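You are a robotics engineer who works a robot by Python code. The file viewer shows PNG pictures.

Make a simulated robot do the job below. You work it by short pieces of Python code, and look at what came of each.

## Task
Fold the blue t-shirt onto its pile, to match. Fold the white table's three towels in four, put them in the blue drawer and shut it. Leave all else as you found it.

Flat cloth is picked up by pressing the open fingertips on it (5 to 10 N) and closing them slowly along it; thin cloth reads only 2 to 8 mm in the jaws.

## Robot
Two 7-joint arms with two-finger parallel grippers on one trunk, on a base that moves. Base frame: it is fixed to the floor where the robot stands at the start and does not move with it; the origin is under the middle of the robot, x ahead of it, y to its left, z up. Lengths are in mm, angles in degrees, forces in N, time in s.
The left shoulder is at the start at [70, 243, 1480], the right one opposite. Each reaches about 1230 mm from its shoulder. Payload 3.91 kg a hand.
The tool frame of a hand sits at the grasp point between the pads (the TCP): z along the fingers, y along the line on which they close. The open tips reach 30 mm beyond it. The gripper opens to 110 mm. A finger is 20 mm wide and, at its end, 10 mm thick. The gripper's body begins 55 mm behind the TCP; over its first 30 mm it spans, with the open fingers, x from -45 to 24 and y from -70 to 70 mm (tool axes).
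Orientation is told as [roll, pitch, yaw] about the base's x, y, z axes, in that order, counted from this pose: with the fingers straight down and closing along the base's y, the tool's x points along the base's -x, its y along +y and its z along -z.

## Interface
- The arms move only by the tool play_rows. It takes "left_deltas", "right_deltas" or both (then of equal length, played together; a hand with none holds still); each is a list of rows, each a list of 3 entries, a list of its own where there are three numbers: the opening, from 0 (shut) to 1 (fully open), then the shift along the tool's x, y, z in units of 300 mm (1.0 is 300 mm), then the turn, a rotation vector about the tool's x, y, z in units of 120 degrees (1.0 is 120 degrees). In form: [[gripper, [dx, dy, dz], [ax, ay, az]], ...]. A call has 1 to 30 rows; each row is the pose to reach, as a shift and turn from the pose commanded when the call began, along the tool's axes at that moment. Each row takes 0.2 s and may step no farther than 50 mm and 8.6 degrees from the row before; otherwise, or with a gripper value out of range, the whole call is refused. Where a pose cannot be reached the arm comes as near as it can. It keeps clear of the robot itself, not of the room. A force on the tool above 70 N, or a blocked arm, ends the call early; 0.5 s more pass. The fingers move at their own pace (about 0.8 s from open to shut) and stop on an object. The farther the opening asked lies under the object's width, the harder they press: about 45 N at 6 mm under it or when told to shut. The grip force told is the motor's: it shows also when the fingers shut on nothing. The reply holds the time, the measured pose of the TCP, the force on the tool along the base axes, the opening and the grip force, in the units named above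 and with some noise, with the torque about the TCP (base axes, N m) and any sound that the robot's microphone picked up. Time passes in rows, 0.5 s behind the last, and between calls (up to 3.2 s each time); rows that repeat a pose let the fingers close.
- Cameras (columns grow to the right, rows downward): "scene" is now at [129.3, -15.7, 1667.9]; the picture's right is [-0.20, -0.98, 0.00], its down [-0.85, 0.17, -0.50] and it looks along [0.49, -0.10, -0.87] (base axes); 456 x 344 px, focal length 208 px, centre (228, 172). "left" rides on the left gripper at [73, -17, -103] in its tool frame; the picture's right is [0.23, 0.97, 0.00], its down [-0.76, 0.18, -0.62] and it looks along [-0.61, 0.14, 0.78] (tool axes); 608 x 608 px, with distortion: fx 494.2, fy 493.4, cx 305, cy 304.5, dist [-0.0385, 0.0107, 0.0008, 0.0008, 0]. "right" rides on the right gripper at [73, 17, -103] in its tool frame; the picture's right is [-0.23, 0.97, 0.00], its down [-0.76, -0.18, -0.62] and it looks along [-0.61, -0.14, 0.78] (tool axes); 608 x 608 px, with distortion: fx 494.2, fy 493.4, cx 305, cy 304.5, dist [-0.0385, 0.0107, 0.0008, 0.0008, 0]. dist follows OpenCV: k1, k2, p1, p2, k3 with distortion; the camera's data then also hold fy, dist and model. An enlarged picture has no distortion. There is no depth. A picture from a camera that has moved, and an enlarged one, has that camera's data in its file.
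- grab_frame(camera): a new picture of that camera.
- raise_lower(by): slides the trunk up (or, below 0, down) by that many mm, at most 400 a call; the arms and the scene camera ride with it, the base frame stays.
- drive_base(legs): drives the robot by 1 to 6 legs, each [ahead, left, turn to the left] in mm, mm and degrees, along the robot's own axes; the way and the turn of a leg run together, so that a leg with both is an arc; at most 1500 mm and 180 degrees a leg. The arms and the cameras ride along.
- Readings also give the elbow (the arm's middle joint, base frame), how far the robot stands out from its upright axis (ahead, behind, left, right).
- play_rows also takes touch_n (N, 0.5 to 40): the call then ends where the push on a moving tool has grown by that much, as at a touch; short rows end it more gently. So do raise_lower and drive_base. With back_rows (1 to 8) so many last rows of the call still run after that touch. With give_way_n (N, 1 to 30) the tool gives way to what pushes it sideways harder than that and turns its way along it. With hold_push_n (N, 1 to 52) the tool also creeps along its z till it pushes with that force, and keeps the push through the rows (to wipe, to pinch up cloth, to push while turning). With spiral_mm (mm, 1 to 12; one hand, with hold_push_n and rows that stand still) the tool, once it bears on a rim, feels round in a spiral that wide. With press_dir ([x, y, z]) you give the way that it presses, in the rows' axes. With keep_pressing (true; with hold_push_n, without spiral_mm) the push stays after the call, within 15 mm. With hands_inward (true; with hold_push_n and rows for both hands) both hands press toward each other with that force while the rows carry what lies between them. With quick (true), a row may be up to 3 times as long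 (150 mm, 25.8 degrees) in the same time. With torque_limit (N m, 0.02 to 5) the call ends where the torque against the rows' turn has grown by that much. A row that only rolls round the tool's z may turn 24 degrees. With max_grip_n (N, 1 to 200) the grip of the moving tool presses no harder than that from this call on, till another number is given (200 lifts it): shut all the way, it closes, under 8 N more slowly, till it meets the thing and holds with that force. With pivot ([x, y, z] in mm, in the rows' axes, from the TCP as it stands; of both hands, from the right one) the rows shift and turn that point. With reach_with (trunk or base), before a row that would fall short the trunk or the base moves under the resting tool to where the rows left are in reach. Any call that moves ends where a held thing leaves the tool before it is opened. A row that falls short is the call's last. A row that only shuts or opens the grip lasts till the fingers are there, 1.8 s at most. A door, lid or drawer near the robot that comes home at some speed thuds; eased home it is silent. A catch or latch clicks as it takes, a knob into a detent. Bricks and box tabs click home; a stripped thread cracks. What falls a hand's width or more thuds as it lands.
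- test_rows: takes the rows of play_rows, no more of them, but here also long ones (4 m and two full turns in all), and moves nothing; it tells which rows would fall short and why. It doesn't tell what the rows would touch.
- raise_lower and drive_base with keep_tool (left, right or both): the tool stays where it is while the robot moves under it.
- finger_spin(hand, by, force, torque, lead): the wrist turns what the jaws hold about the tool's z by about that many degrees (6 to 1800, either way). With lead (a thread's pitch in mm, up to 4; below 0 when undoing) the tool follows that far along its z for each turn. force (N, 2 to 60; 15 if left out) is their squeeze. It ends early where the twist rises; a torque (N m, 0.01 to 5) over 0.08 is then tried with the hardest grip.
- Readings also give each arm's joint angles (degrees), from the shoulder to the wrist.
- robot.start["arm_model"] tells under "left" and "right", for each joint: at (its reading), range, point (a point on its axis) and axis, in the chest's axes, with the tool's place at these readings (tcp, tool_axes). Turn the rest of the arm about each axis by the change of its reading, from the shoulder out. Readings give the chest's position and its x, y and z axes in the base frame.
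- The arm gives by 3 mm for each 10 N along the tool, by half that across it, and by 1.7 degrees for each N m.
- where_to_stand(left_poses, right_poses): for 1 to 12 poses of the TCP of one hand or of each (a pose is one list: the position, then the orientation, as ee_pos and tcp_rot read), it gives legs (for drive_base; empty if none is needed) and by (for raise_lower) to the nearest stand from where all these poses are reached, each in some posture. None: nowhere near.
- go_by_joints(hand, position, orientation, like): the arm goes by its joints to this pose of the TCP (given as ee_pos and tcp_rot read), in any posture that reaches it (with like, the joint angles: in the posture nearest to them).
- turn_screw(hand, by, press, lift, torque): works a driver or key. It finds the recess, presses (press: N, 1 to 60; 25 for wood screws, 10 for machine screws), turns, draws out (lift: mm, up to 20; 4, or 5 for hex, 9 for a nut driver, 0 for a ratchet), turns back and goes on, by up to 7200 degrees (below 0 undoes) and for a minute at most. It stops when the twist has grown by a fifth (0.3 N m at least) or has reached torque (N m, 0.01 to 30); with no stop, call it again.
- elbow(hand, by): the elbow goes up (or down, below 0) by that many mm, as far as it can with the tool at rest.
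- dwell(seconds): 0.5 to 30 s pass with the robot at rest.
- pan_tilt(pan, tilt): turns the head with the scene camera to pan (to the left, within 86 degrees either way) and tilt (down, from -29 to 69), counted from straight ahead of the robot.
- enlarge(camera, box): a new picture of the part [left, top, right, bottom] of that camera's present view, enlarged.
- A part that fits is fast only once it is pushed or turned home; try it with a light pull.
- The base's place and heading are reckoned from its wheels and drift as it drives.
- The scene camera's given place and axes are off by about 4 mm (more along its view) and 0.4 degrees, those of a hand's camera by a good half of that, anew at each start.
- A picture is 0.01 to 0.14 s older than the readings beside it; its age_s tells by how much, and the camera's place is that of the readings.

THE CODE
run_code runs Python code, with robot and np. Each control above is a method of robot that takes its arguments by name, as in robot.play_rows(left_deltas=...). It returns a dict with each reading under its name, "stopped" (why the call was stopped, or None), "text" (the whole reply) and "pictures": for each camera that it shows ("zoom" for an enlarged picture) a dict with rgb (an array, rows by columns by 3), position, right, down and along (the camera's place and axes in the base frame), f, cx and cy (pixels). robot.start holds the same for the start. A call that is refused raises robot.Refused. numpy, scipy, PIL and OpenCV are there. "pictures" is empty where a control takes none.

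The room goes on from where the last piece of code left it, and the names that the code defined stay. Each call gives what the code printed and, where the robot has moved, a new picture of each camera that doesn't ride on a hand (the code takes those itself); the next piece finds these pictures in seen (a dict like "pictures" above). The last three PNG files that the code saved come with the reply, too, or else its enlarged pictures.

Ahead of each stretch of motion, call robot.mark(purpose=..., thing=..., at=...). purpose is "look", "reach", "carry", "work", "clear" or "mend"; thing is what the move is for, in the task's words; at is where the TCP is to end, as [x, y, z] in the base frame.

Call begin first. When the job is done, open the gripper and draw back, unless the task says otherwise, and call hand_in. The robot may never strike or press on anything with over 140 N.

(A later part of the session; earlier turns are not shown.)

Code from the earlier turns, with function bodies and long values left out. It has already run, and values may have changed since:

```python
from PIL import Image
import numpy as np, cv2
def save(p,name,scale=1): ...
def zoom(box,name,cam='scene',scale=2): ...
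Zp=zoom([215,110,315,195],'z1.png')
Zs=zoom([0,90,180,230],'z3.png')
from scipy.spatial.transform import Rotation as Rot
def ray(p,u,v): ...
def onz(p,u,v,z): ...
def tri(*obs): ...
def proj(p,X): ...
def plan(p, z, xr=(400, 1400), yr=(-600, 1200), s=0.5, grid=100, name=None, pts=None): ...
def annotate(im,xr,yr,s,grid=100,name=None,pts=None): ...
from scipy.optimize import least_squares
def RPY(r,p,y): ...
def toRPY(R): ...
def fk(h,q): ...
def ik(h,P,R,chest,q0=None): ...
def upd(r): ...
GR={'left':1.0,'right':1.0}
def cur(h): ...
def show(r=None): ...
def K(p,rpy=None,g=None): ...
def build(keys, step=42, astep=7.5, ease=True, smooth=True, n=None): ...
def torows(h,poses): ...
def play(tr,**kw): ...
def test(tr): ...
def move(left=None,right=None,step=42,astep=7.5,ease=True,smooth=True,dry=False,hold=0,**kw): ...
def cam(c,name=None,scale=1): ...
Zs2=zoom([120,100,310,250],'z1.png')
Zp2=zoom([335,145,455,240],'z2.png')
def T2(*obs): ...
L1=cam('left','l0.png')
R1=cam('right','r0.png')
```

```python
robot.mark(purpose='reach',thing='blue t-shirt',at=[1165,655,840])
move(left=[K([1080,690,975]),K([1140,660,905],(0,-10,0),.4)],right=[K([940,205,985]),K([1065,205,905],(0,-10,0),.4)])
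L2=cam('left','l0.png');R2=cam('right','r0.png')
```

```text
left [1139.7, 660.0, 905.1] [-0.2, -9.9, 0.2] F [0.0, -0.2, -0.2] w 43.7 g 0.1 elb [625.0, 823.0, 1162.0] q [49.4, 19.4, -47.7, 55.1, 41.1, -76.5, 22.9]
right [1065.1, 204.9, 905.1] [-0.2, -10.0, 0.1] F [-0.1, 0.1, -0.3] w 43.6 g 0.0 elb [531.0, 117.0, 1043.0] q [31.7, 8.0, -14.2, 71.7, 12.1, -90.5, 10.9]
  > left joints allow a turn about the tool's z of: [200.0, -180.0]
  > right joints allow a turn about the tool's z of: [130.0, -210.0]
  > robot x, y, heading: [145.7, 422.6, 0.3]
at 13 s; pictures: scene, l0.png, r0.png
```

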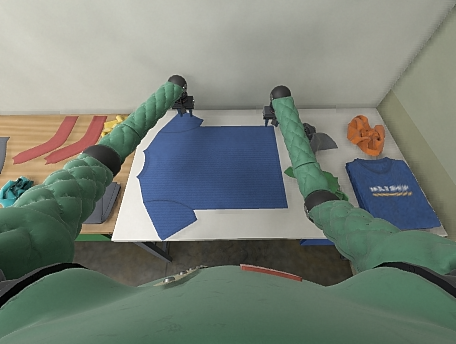

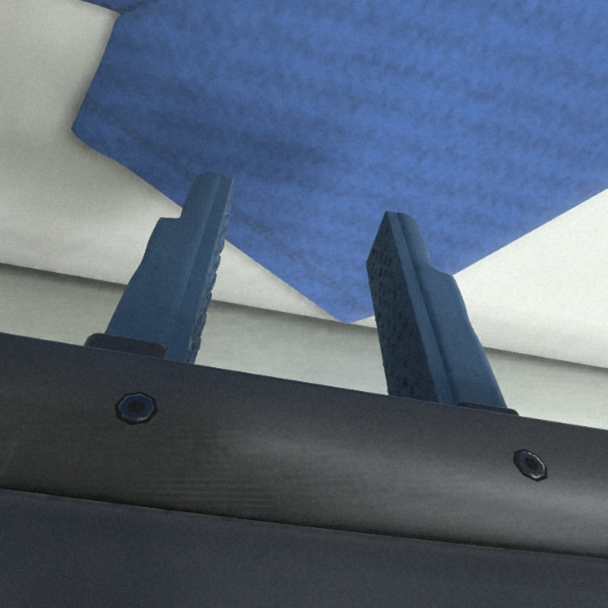

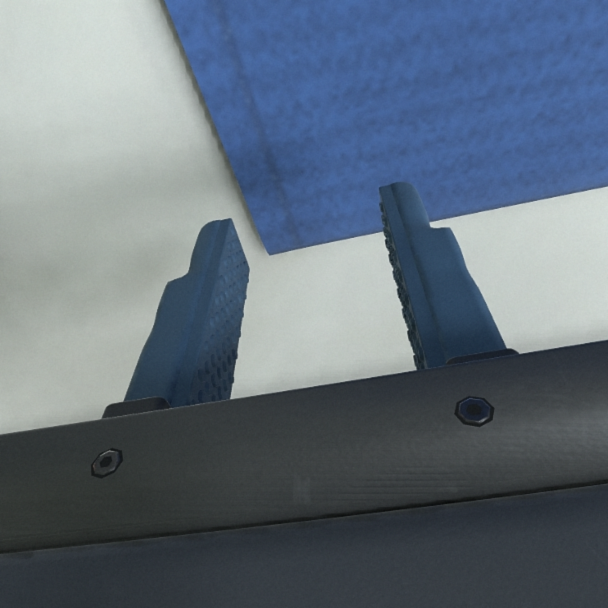

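```python
print(tri((L1,54,207),(L2,120,14)),tri((L1,38,249),(L2,71,129)),tri((L1,199,337),(L2,343,325)))
for z in (800,810,820,830): print(z,onz(R2,269,254,z).round(),onz(R2,605,187,z).round(),onz(R2,162,0,z).round(),'|',onz(L2,71,129,z).round(),onz(L2,343,325,z).round())
```

```text
(array([1118.1,  589.4,  822.8]), [0.7, 0.7]) (array([1162.1,  571.5,  827.1]), [0.1, 0.1]) (array([1257. ,  705.5,  816.6]), [0.3, 0.3])
800 [1145.  171.  800.] [1143.  340.  800.] [1020.  168.  800.] | [1180.  560.  800.] [1277.  712.  800.]
810 [1136.  174.  810.] [1135.  334.  810.] [1018.  171.  810.] | [1173.  564.  810.] [1265.  708.  810.]
820 [1127.  177.  820.] [1126.  328.  820.] [1015.  174.  820.] | [1167.  568.  820.] [1253.  704.  820.]
830 [1119.  179.  830.] [1117.  322.  830.] [1013.  177.  830.] | [1160.  573.  830.] [1242.  701.  830.]
at 13 s; pictures: none, as the robot has not moved
```

```python
move(left=[K([1168,656,882]),K([1176,655,862],(0,-10,0),.4)],right=[K([1092,207,882]),K([1100,208,862],(0,-10,0),.4)])
def still(hs,n,g=None,**kw):
    tr={}
    for h in hs:
        P,R=cur(h);gs=[GR[h]]*n if g is None else (list(g) if np.ndim(g) else [g]*n)
        tr[h+'_deltas']=[[float(x),[0,0,0],[0,0,0]] for x in gs];GR[h]=float(gs[-1])
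    r=upd(robot.play_rows(**tr,**kw));show(r);return r
robot.mark(purpose='work',thing='blue t-shirt',at=[1177,655,850])
r=still(['left','right'],8,hold_push_n=7)
```

```text
left [1177.0, 654.3, 861.6] [0.2, -10.2, -0.4] F [0.1, 0.1, 0.0] w 43.7 g 0.0 elb [657.0, 763.0, 1180.0] q [53.1, 12.9, -47.8, 38.5, 40.6, -68.9, 16.5]
right [1102.1, 207.6, 860.8] [0.3, -10.0, 0.0] F [0.1, 0.4, 0.0] w 43.6 g 0.1 elb [561.0, 133.0, 1064.0] q [35.7, 6.3, -14.5, 59.9, 12.0, -83.1, 9.4]
  > left joints allow a turn about the tool's z of: [190.0, -170.0]
  > right joints allow a turn about the tool's z of: [170.0, -200.0]
  > robot x, y, heading: [145.7, 422.6, 0.3]
left [1177.8, 654.7, 853.0] [0.1, -10.2, -0.4] F [-1.5, 0.7, 8.3] w 43.7 g 0.2 elb [662.0, 750.0, 1184.0] q [53.7, 11.5, -47.6, 34.8, 40.7, -67.2, 15.1]
right [1103.7, 207.8, 853.4] [0.1, -10.1, 0.1] F [-0.8, 0.5, 7.6] w 43.6 g 0.0 elb [566.0, 136.0, 1067.0] q [36.2, 6.1, -14.6, 57.7, 11.8, -81.6, 9.2]
  > left joints allow a turn about the tool's z of: [190.0, -170.0]
  > right joints allow a turn about the tool's z of: [180.0, -200.0]
  > robot x, y, heading: [145.7, 422.6, 0.3]
at 17 s; pictures: scene
```

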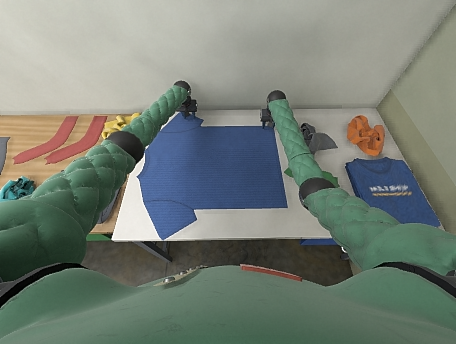

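```python
r=still(['left','right'],0,g=list(np.linspace(.35,0,8))+[0,0],hold_push_n=7)
L3=cam('left','l0.png');R3=cam('right','r0.png')
plan(Zs2,822,xr=(430,1280),yr=(50,950),s=1,name='p0.png');
```

```text
left [1178.2, 654.4, 853.0] [0.1, -10.1, -0.4] F [0.1, -0.1, 7.8] w 3.2 g 44.9 elb [662.0, 750.0, 1184.0] q [53.7, 11.5, -47.4, 34.9, 40.6, -67.3, 15.0]
right [1104.2, 208.2, 853.5] [0.0, -9.9, 0.0] F [0.8, 0.4, 7.4] w 3.4 g 45.1 elb [566.0, 136.0, 1068.0] q [36.3, 6.0, -14.6, 57.7, 11.8, -81.8, 9.3]
  > left joints allow a turn about the tool's z of: [190.0, -170.0]
  > right joints allow a turn about the tool's z of: [180.0, -200.0]
  > robot x, y, heading: [145.7, 422.6, 0.3]
at 21 s; pictures: scene, l0.png, r0.png, p0.png
```

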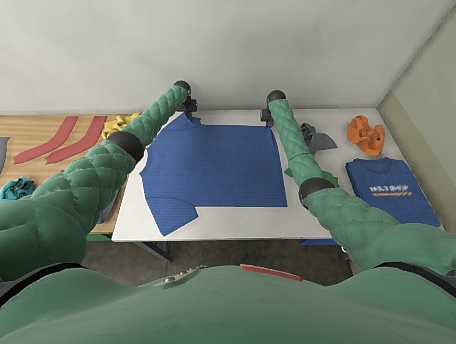

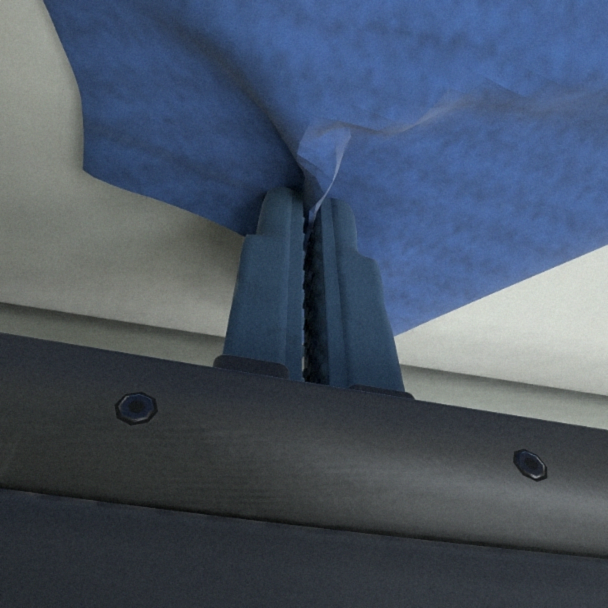

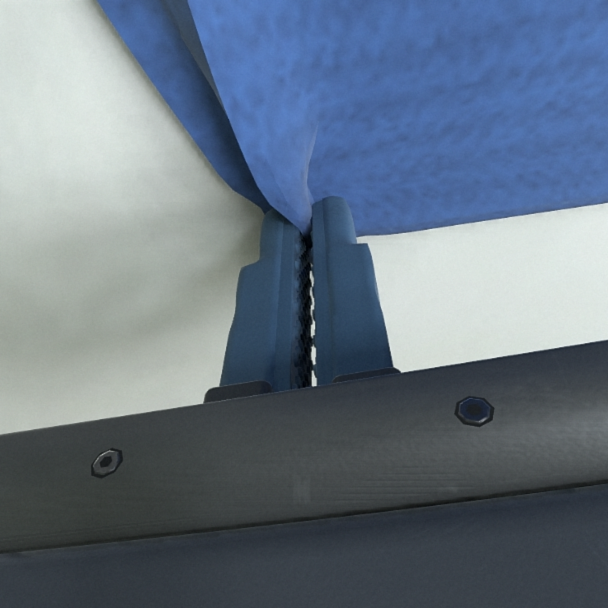

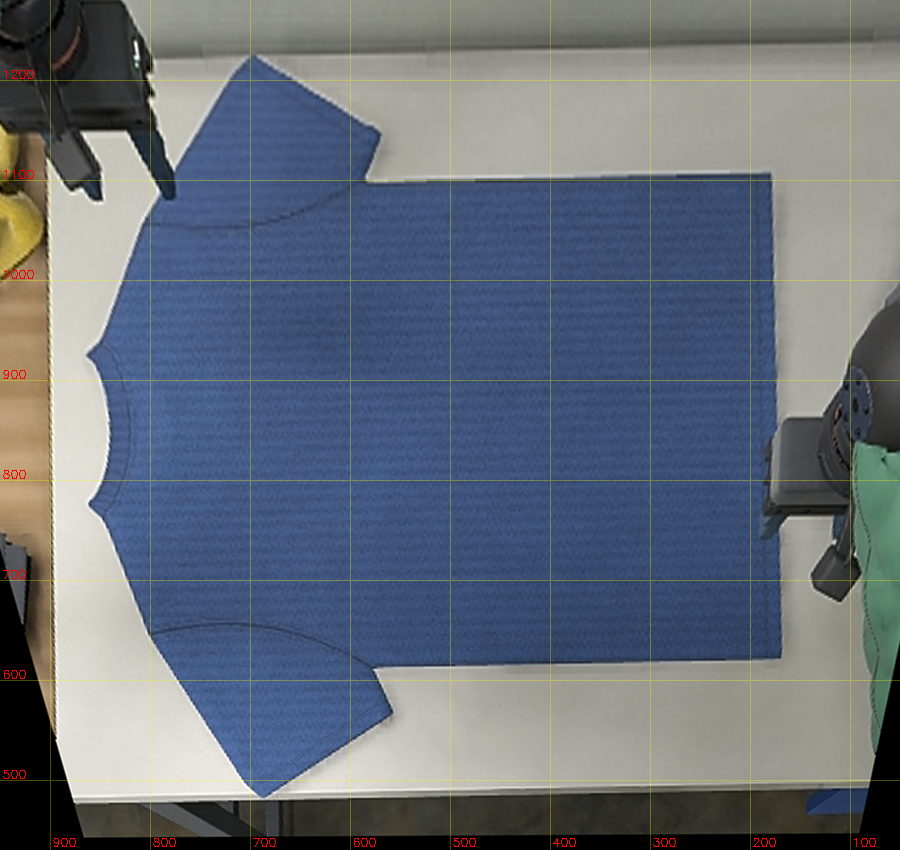

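```python
CAL=[(Zs2,391/2,121/2,onz(L2,120,14,822)),(Zs2,405/2,92/2,onz(L2,71,129,822)),(Zs2,310/2,48/2,onz(L2,343,325,822)),(Zs2,724/2,118/2,onz(R2,269,254,822)),(Zs2,128/2,234/2,onz(L1,541,68,822))]
CP=np.zeros(6)
def fix(p,c=None):
    c=CP if c is None else c
    B=np.array([p['right'],p['down'],p['along']]).T
    B2=B@Rot.from_rotvec(np.radians(c[:3])).as_matrix()
    q=dict(p);q['right'],q['down'],q['along']=B2.T;q['position']=p['position']+B@c[3:];return q
def res(c):
    o=[]
    for p,u,v,X in CAL:
        oo,d=ray(fix(p,c),u,v);e=(X-oo)-d*((X-oo)@d);o+=list(e/3)
    # same point from the start stand: hem line & table front edge are left out (odometry)
    return np.r_[o,c[:3]/.4,c[3:]/np.array([4,4,7])]
s=least_squares(res,np.zeros(6));CP=s.x;print(CP.round(2),(s.fun[:-6]*3).round(1))
for p,u,v,X in CAL: print(X.round(),onz(fix(p),u,v,822).round())
def T2(*obs): return tri(*[(fix(p),u/2,v/2) for p,u,v in obs])
print('shirt hem near',T2((Zs,841,446),(Zs2,790,493)),'sleeve tip',T2((Zs,360,81),(Zs2,310,48)))
print('pile near L',T2((Zp,297,591),(Zp2,327,595)),'near R',T2((Zp,745,498),(Zp2,796,583)))
def zs(box,name=None):
    Z=fix(robot.enlarge(camera='scene',box=box)['pictures']['zoom'])
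    if name: save(Z,name,2)
    return Z
Z=zs([120,100,310,250])
plan(Z,822,xr=(430,1280),yr=(50,950),s=1,grid=50,name='p0.png')
plan(fix(Zp),860,xr=(450,950),yr=(-520,-50),s=1.6,grid=50,name='p1.png');
plan(fix(Zp2),860,xr=(450,950),yr=(-520,-50),s=1.6,grid=50,name='p2.png');
```

```text
[ 0.53 -0.17  0.12 -0.61 -2.   -7.42] [ 0.2  1.8  0.5 -0.8 -4.5 -1.6  1.4 -0.1  1.5  0.7  0.1  0.7 -1.2  3.
  0.6]
[1119.  590.  822.] [1118.  588.  822.]
[1165.  569.  822.] [1168.  574.  822.]
[1251.  704.  822.] [1248.  703.  822.]
[1126.  177.  822.] [1124.  177.  822.]
[941. 877. 822.] [941. 873. 822.]
shirt hem near (array([641.1, 162. , 800.5]), [1.1, 1.1]) sleeve tip (array([1272. ,  709.9,  801.7]), [0.6, 0.6])
pile near L (array([ 543.8, -177.1,  829.8]), [1.1, 1.1]) near R (array([ 552.3, -449.5,  827.8]), [0.7, 0.7])
at 21 s; pictures: p0.png, p1.png, p2.png
```

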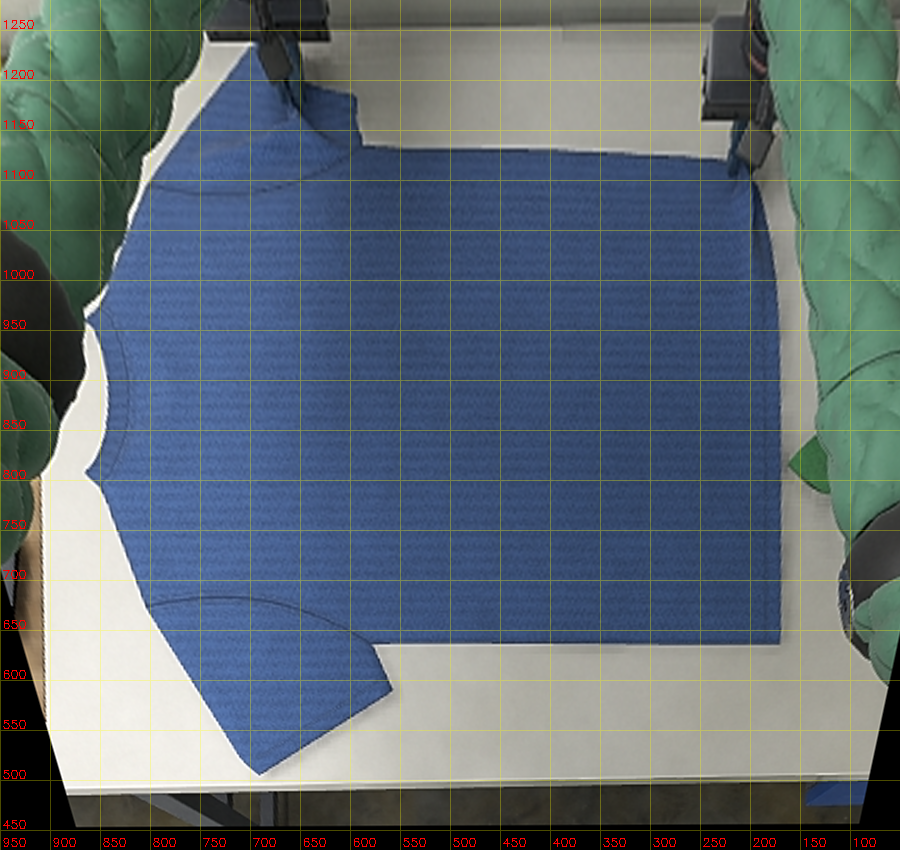

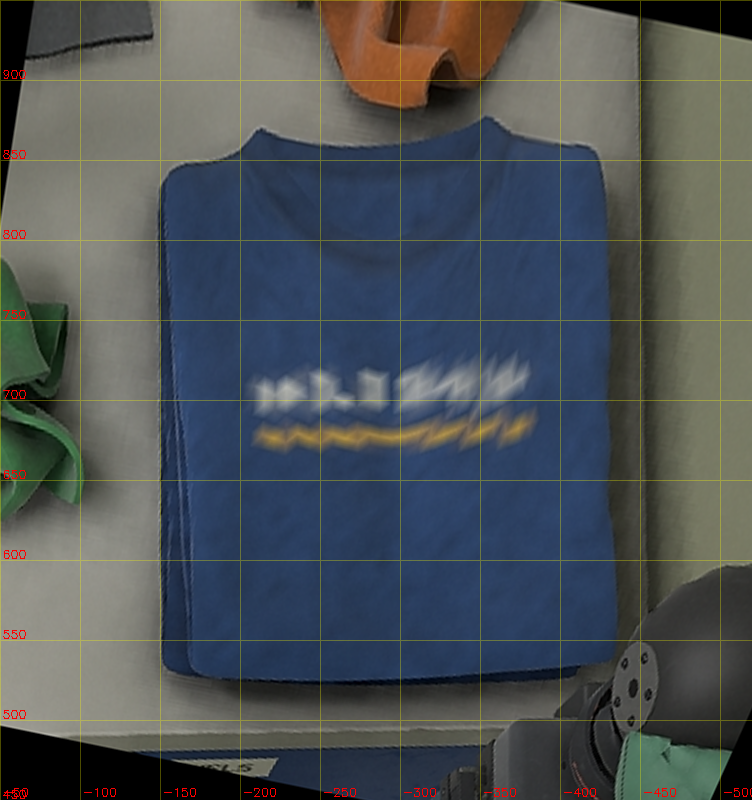

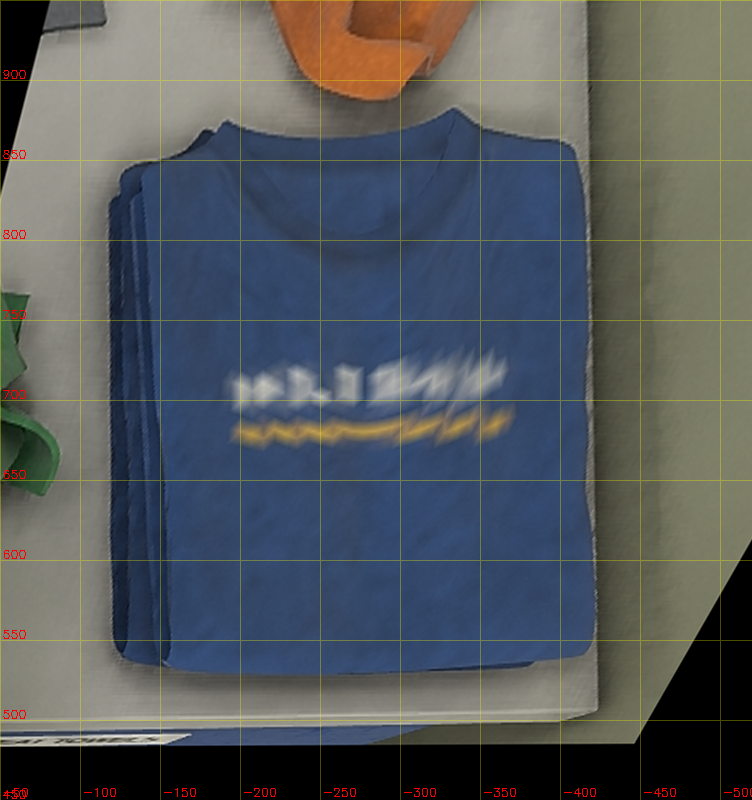

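```python
def KT(tip,rpy,g=None,d=30):
    R=RPY(*rpy) if np.ndim(rpy)==1 else np.array(rpy)
    return (np.array(tip,float)-d*R[:,2],R,g)
def tip(h,d=30):
    P,R=cur(h);return P+d*R[:,2]
def arc(p0,p1,rpy0,rpy1,prof=((.12,.24),(.3,.62),(.5,.9),(.7,.66),(.88,.3)),hs=1.):
    p0=np.array(p0,float);p1=np.array(p1,float);Rr=np.linalg.norm((p1-p0)[:2])/2
    ks=[]
    for s,h in list(prof)+[(1,0)]:
        p=p0+(p1-p0)*s;p[2]+=h*Rr*hs
        ks.append(KT(p,np.array(rpy0)+(np.array(rpy1)-np.array(rpy0))*s))
    return ks
print(tip('left'),tip('right'))
robot.mark(purpose='work',thing='blue t-shirt',at=[850,655,865])
move(left=arc(tip('left'),[872,655,848],(0,-10,0),(0,-35,0)),right=arc(tip('right'),[940,207,842],(0,-10,0),(0,-35,0)),step=25)
Z=zs([120,100,310,250],'z1.png')
plan(Z,824,xr=(430,1280),yr=(50,950),s=1,grid=50,name='p0.png');
```

```text
[1183.4612311   654.41563021  823.46494959] [1109.35787301  208.2         823.94672022]
left [854.5, 654.8, 869.4] [0.0, -34.9, 0.1] F [0.8, -1.0, -0.4] w 3.2 g 45.0 elb [373.0, 991.0, 1075.0] q [18.0, 39.6, -47.3, 105.3, 12.4, -64.5, 52.2]
right [919.8, 206.5, 864.0] [0.1, -35.0, 0.0] F [0.4, 1.2, 0.5] w 3.4 g 44.9 elb [323.0, 82.0, 958.0] q [7.5, 11.7, -13.6, 97.4, 4.0, -67.6, 16.2]
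  > left joints allow a turn about the tool's z of: [290.0, -160.0]
  > right joints allow a turn about the tool's z of: [50.0, -290.0]
  > robot x, y, heading: [145.7, 422.6, 0.3]
at 26 s; pictures: scene, z1.png, p0.png
```

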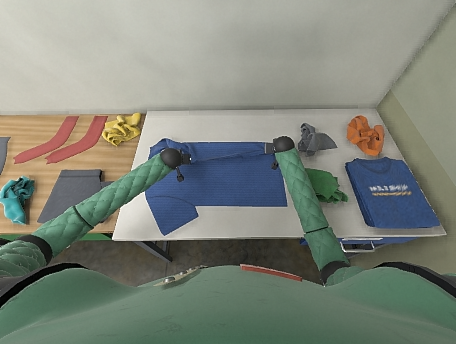

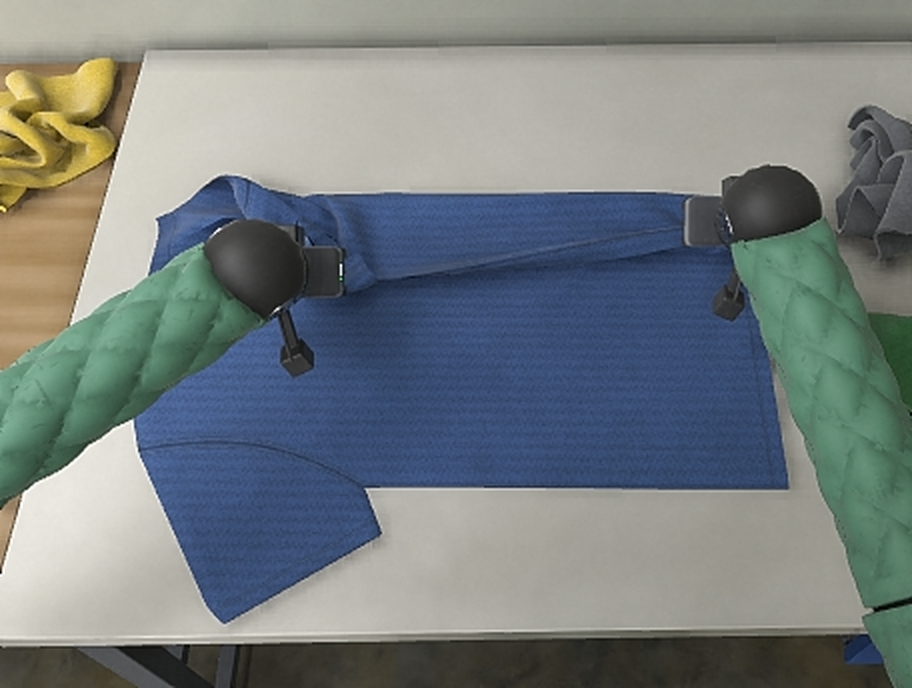

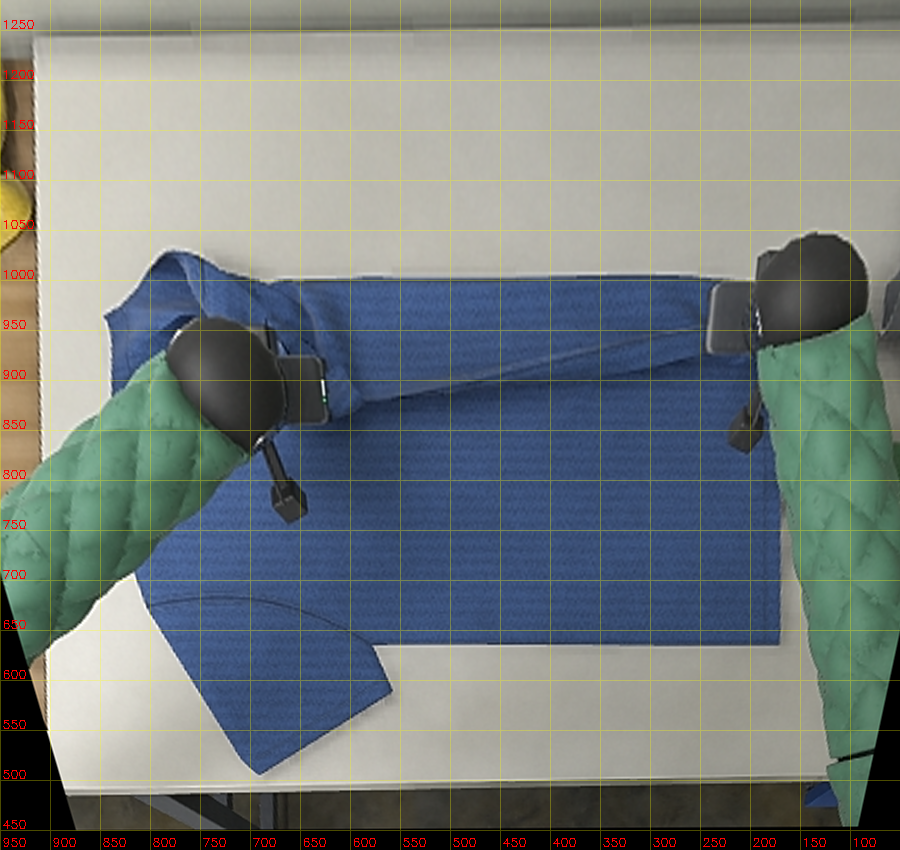

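```python
Z=zs([140,120,210,175],'z1.png')
L3=cam('left','l0.png');R3=cam('right','r0.png')
```

```text
at 26 s; pictures: z1.png, l0.png, r0.png
```

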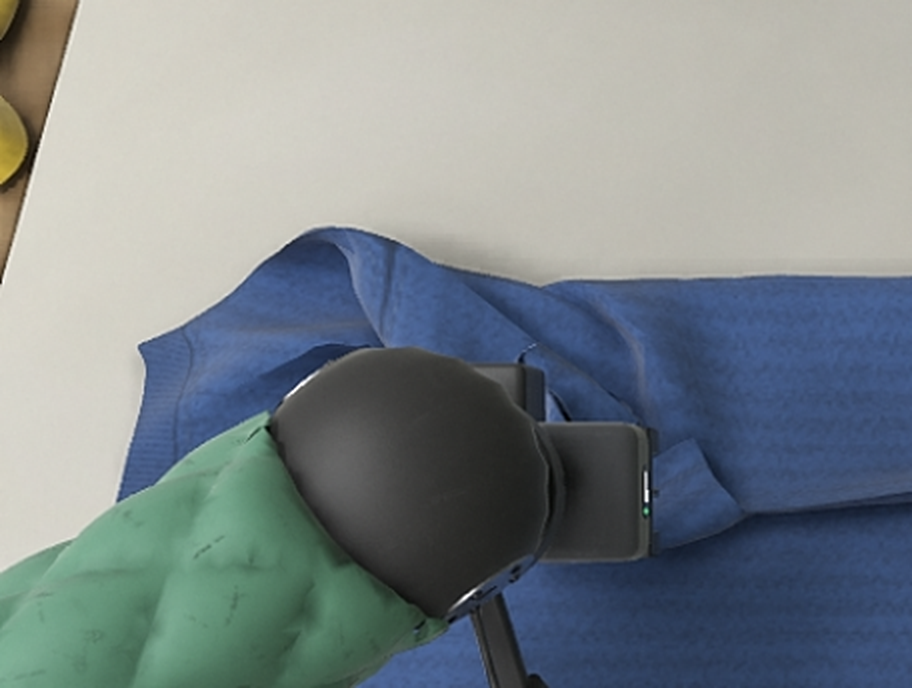

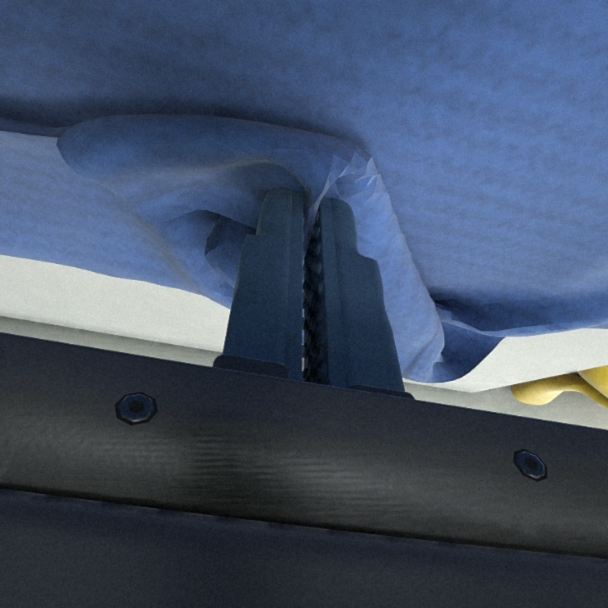

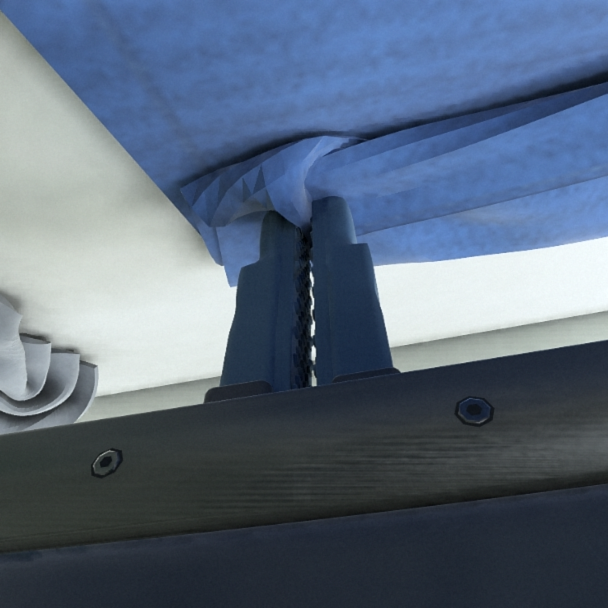

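```python
move(left=[KT([912,660,885],(0,-47,0)),KT([895,662,848],(0,-57,0))],right=[KT([978,204,868],(0,-47,0)),KT([962,202,845],(0,-57,0))],step=20,astep=5)
Z=zs([120,100,310,250],'z1.png')
plan(Z,826,xr=(430,1280),yr=(50,950),s=1,grid=50,name='p0.png');
L3=cam('left');R3=cam('right')
def both(name='lr.png'):
    global LL,RR
    LL=cam('left');RR=cam('right');Image.fromarray(np.hstack([LL['rgb'][::-1,::-1],RR['rgb'][::-1,::-1]])).save(name)
both()
```

```text
left [869.9, 662.2, 864.1] [0.2, -57.1, -0.2] F [0.6, -2.3, 0.1] w 3.2 g 44.8 elb [321.0, 974.0, 1047.0] q [10.3, 37.1, -42.9, 103.1, -15.4, -47.6, 63.6]
right [936.5, 202.1, 860.8] [0.5, -57.2, -0.4] F [-0.1, 2.0, 0.3] w 3.4 g 44.6 elb [282.0, 94.0, 950.0] q [2.9, 10.2, -11.9, 95.5, -6.0, -40.5, 20.1]
  > left joints allow a turn about the tool's z of: [310.0, -140.0]
  > right joints allow a turn about the tool's z of: [50.0, -310.0]
  > robot x, y, heading: [145.7, 422.6, 0.3]
at 28 s; pictures: scene, z1.png, p0.png, lr.png
```

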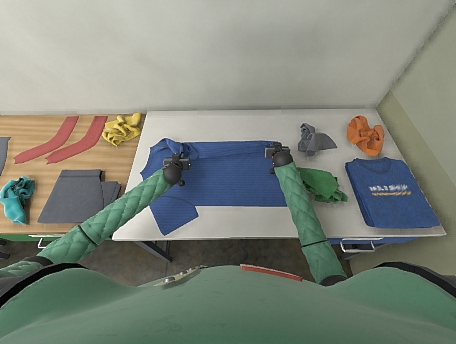

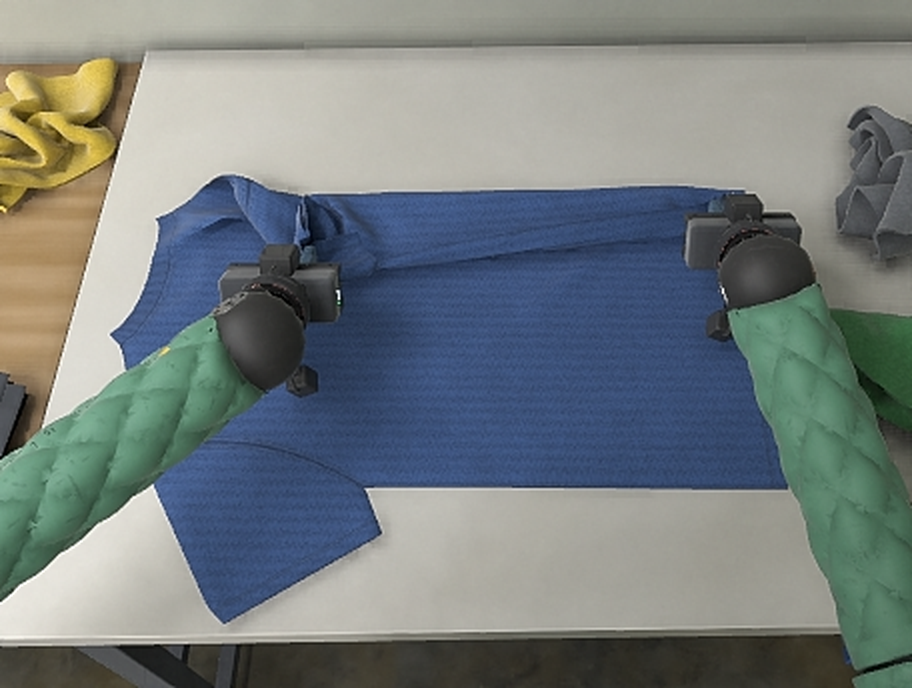

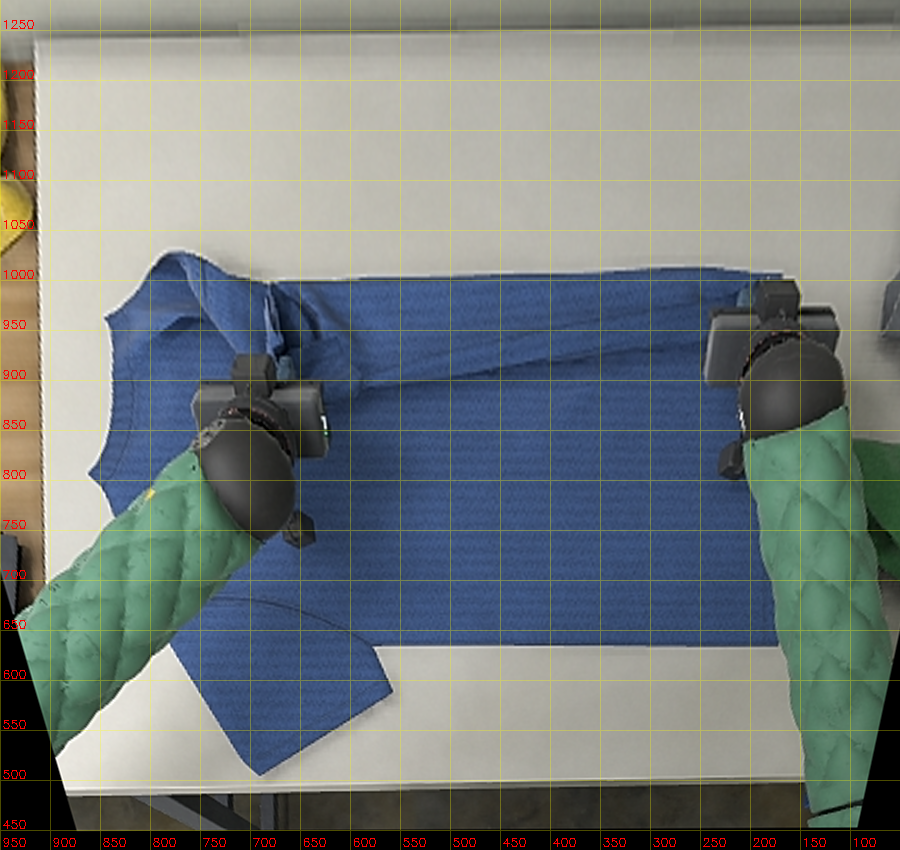

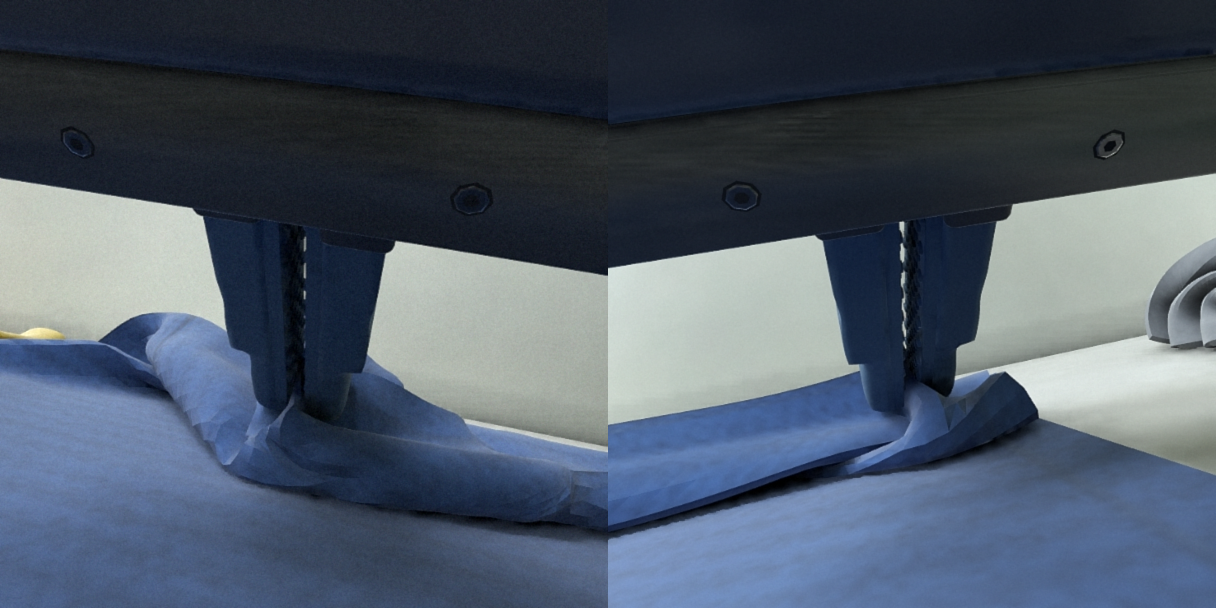

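```python
robot.mark(purpose='clear',thing='blue t-shirt',at=[640,660,960])
tl=tip('left');tr_=tip('right')
move(left=[KT(tl+[-3,0,-4],(0,-57,0),.25)],right=[KT(tr_+[-3,0,-4],(0,-57,0),.25)],hold=2)
move(left=[KT(tl+[-60,0,-6],(0,-55,0),.3),KT([740,700,900],(0,-45,0),.36),KT([640,760,960],(0,-35,0),.36)],right=[KT(tr_+[-60,0,-6],(0,-55,0),.3),KT([800,190,890],(0,-45,0),.36),KT([700,150,950],(0,-35,0),.36)],step=30)
Z=zs([120,100,310,250],'z1.png')
plan(Z,826,xr=(430,1280),yr=(50,950),s=1,grid=50,name='p0.png');both()
```

```text
left [868.0, 661.9, 859.9] [0.1, -57.0, -0.1] F [0.2, -0.9, -0.4] w 27.3 g 0.0 elb [319.0, 973.0, 1045.0] q [10.1, 37.0, -42.8, 102.8, -15.7, -47.3, 63.8]
right [934.3, 202.4, 856.8] [-0.2, -57.1, 0.0] F [-0.1, 0.9, -0.5] w 27.4 g 0.0 elb [280.0, 97.0, 949.0] q [2.7, 9.9, -11.8, 95.4, -6.8, -40.4, 20.2]
  > left joints allow a turn about the tool's z of: [310.0, -140.0]
  > right joints allow a turn about the tool's z of: [50.0, -310.0]
  > robot x, y, heading: [145.7, 422.6, 0.3]
left [622.4, 759.2, 983.9] [0.0, -34.9, -0.1] F [0.6, -0.2, -0.4] w 38.4 g 0.0 elb [221.0, 1154.0, 1242.0] q [-5.3, 66.4, -37.4, 136.3, 10.3, -64.6, 66.4]
right [683.5, 150.1, 975.5] [-0.1, -34.8, 0.1] F [-0.3, 0.5, -0.7] w 39.4 g 0.0 elb [118.0, 3.0, 979.0] q [-15.5, 19.8, -6.3, 131.4, 7.5, -78.7, 18.2]
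  > left joints allow a turn about the tool's z of: [260.0, -180.0]
  > right joints allow a turn about the tool's z of: [50.0, -260.0]
  > robot x, y, heading: [145.7, 422.6, 0.3]
at 32 s; pictures: scene, z1.png, p0.png, lr.png
```

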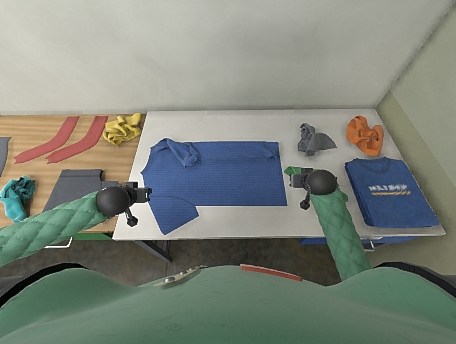

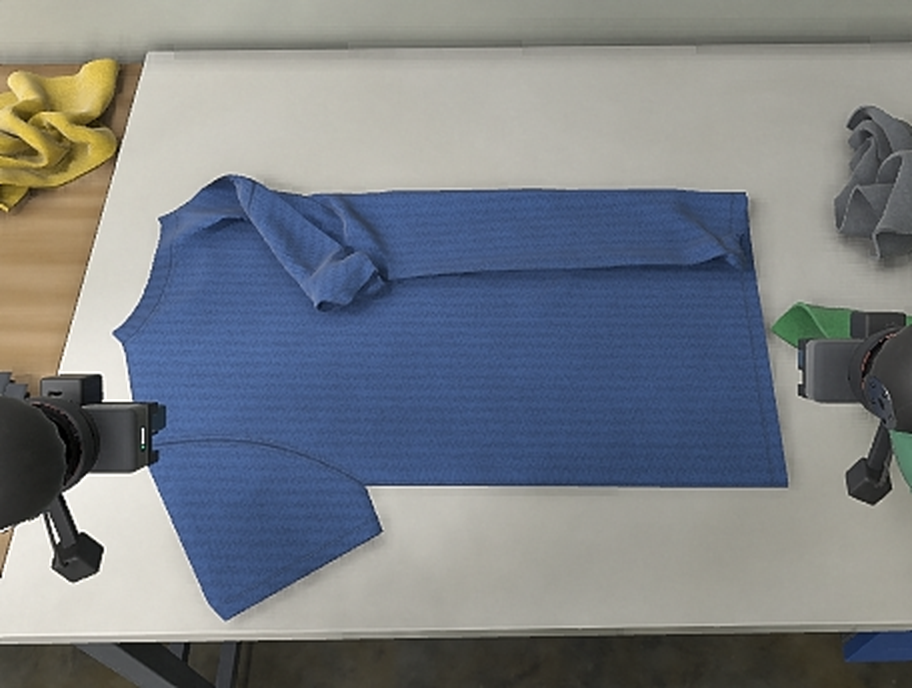

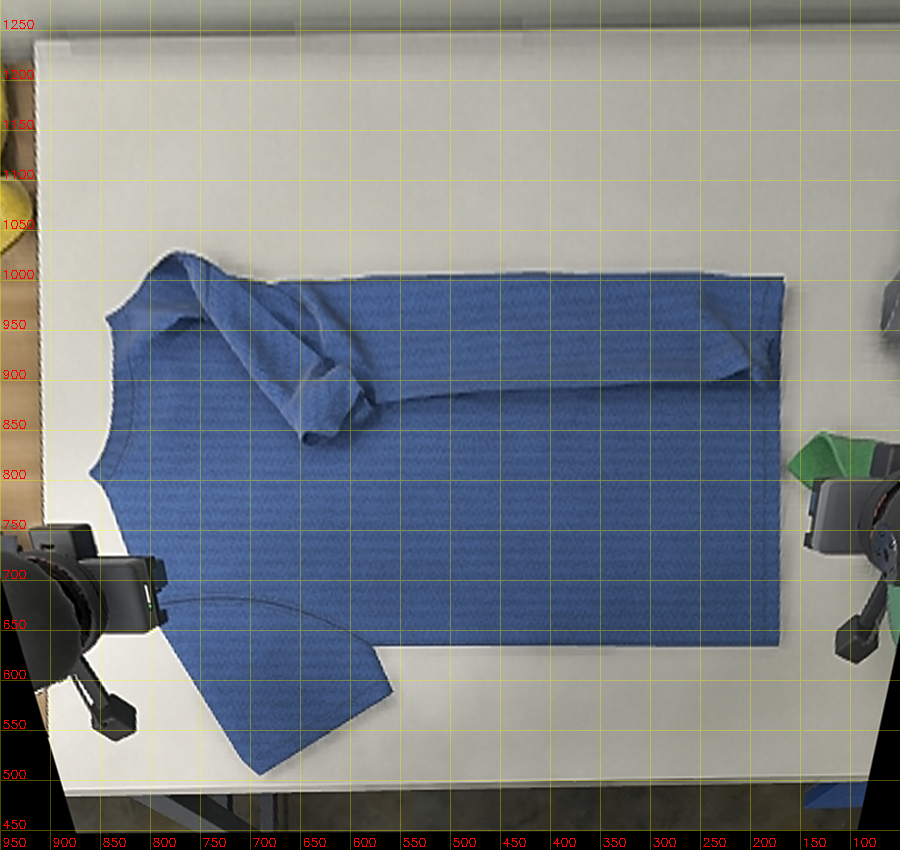

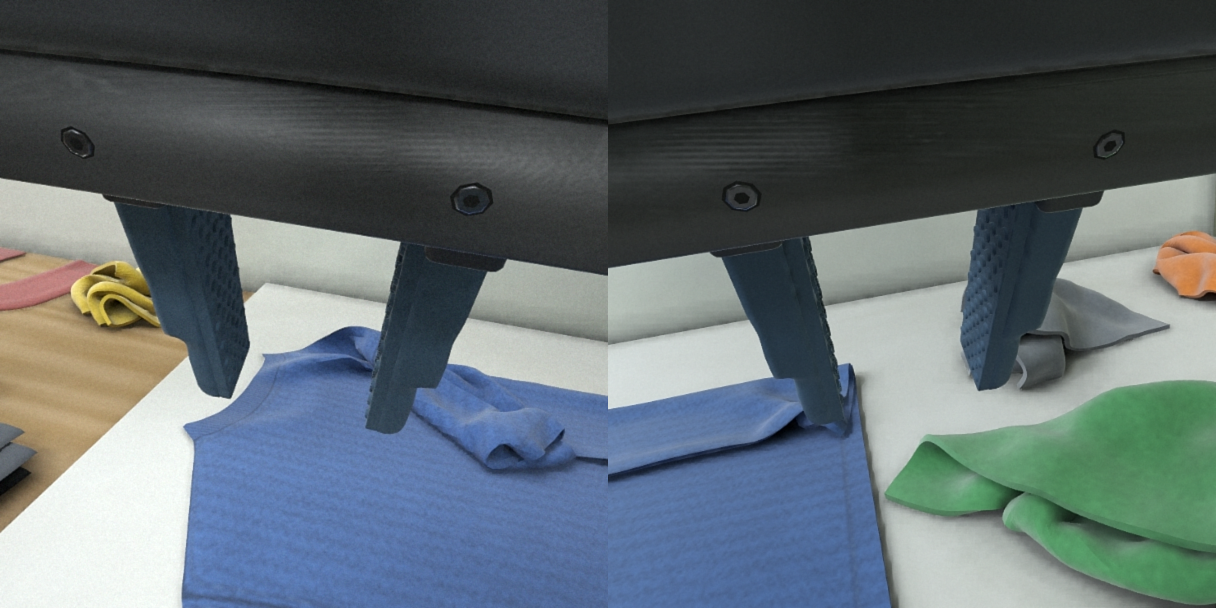

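```python
Z=zs([145,130,215,180],'z1.png')
ZL=robot.enlarge(camera='left',box=[0,100,360,320])['pictures']['zoom'];Image.fromarray(ZL['rgb'][::-1,::-1]).resize((1216,int(1216*ZL['rgb'].shape[0]/ZL['rgb'].shape[1])),Image.LANCZOS).save('z2.png')
plan(Z,835,xr=(780,1080),yr=(520,900),s=2.5,grid=50,name='p0.png');
```

```text
at 32 s; pictures: z1.png, z2.png, p0.png
```

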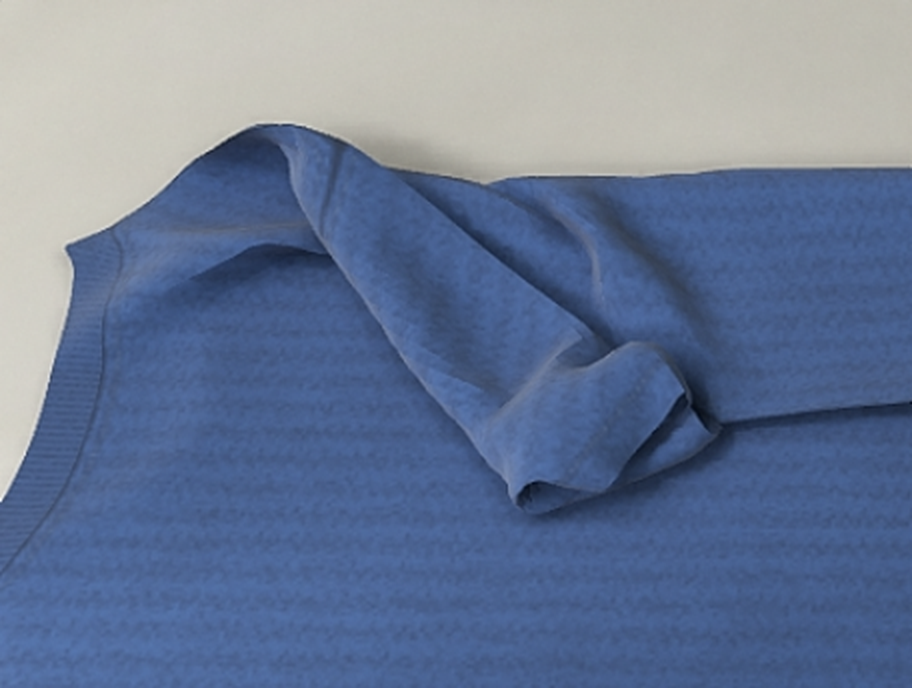

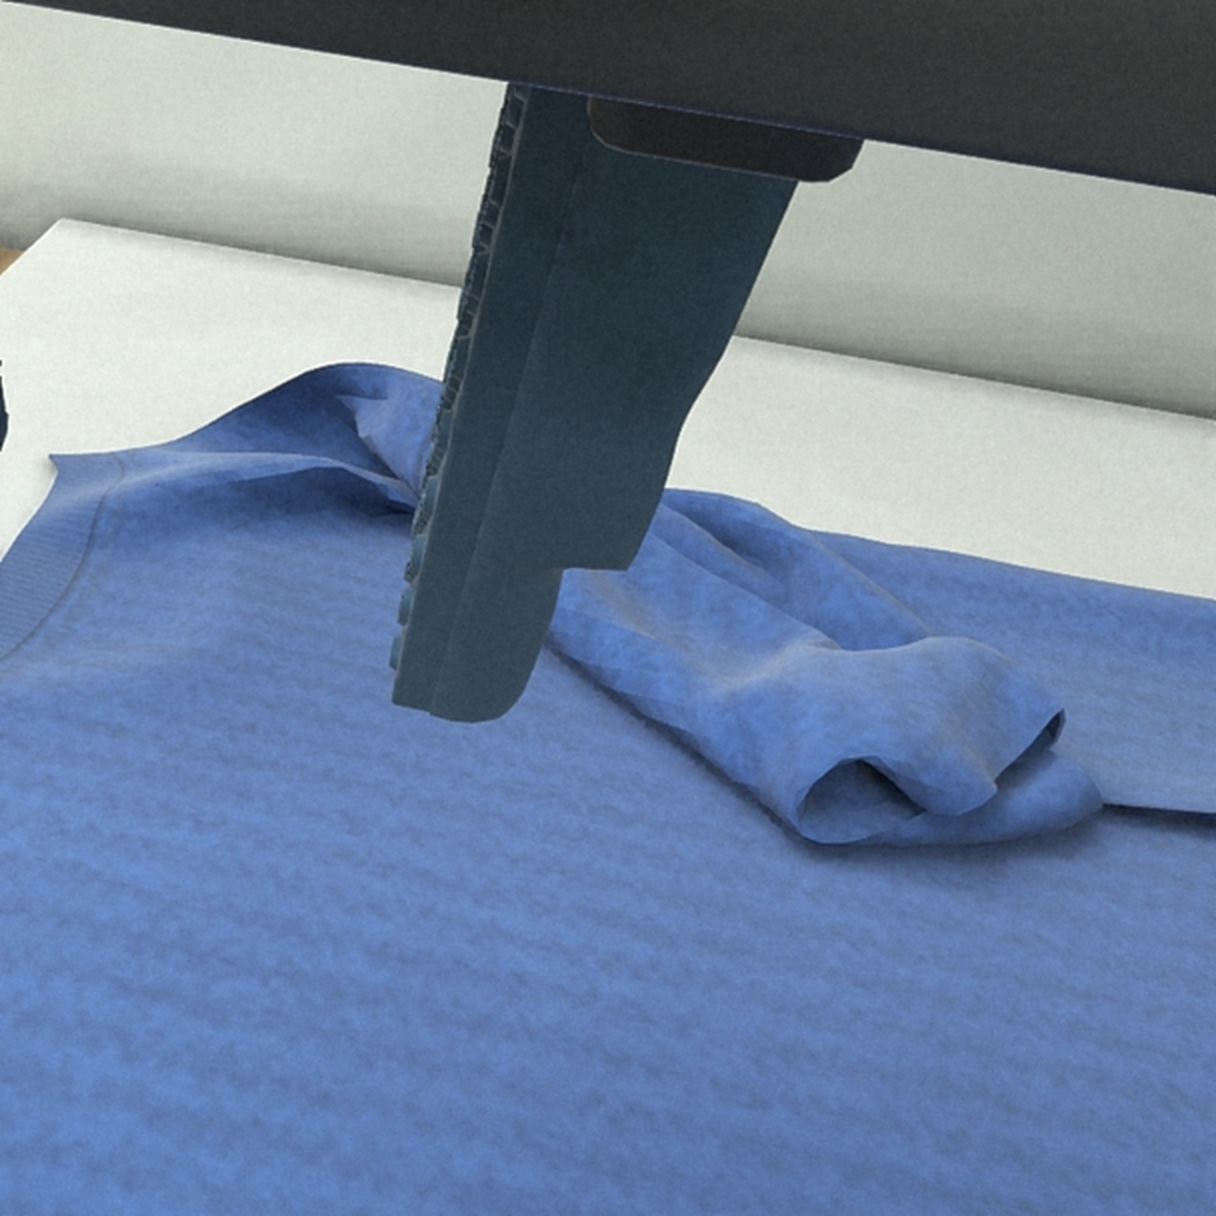

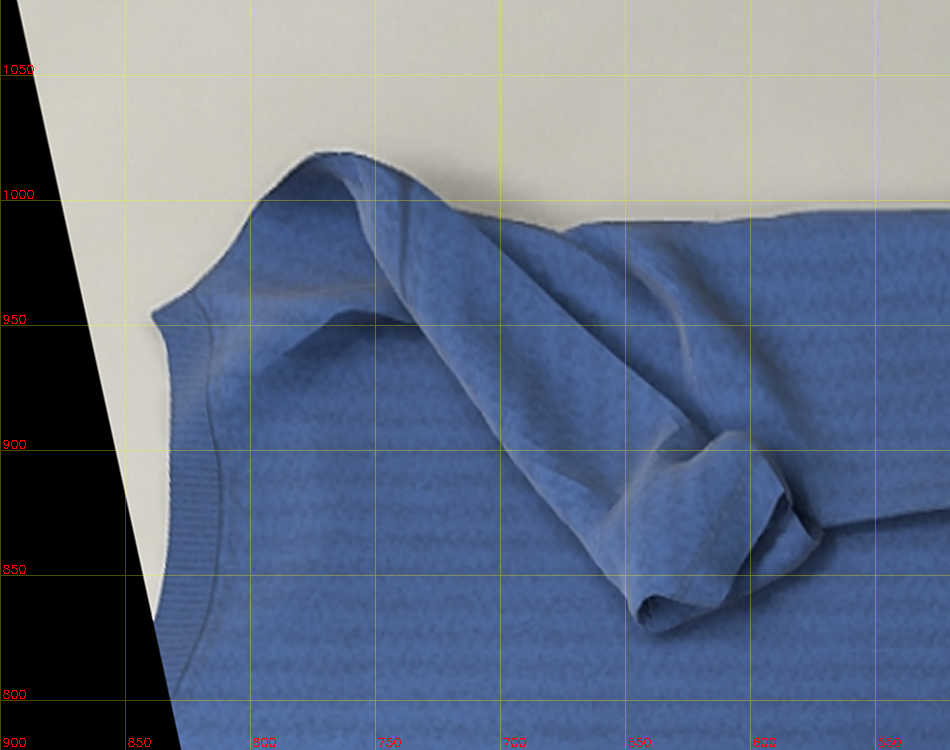

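```python
def unflip(p,u,v,W):  # pixel in a 180-turned picture shown W wide -> pixel in p
    h,w=p['rgb'].shape[:2];s=W/w
    return (p,w-1-((u+.5)/s-.5),h-1-((v+.5)/s-.5))
for nm,a,b in [('tip',(688,392),(1062,708)),('cuff mid',(605,492),(996,795)),('loop',(533,515),(818,842)),('underarm',(721,426),(1103,803)),('hump',(635,342),(950,637)),('kink',(583,336),(835,648)),('shoulder',(268,123),(350,363)),('collar',(65,245),(50,455))]:
    print(nm,tri((Z,a[0]/2,a[1]/2),unflip(ZL,*b,1216)))
```

```text
tip (array([871.1, 581.4, 851.4]), [0.0, 0.0])
cuff mid (array([825.8, 608.3, 850.9]), [0.1, 0.1])
loop (array([829.1, 638.6, 829.6]), [0.6, 0.6])
underarm (array([866.9, 569.8, 833.2]), [1.5, 1.5])
hump (array([891.5, 602.4, 854.7]), [0.7, 0.7])
kink (array([903.8, 624.7, 840.9]), [1.9, 1.9])
shoulder (array([998. , 759.3, 858.9]), [0.1, 0.1])
collar (array([964.6, 845.3, 822.6]), [0.2, 0.2])
at 32 s; pictures: none, as the robot has not moved
```

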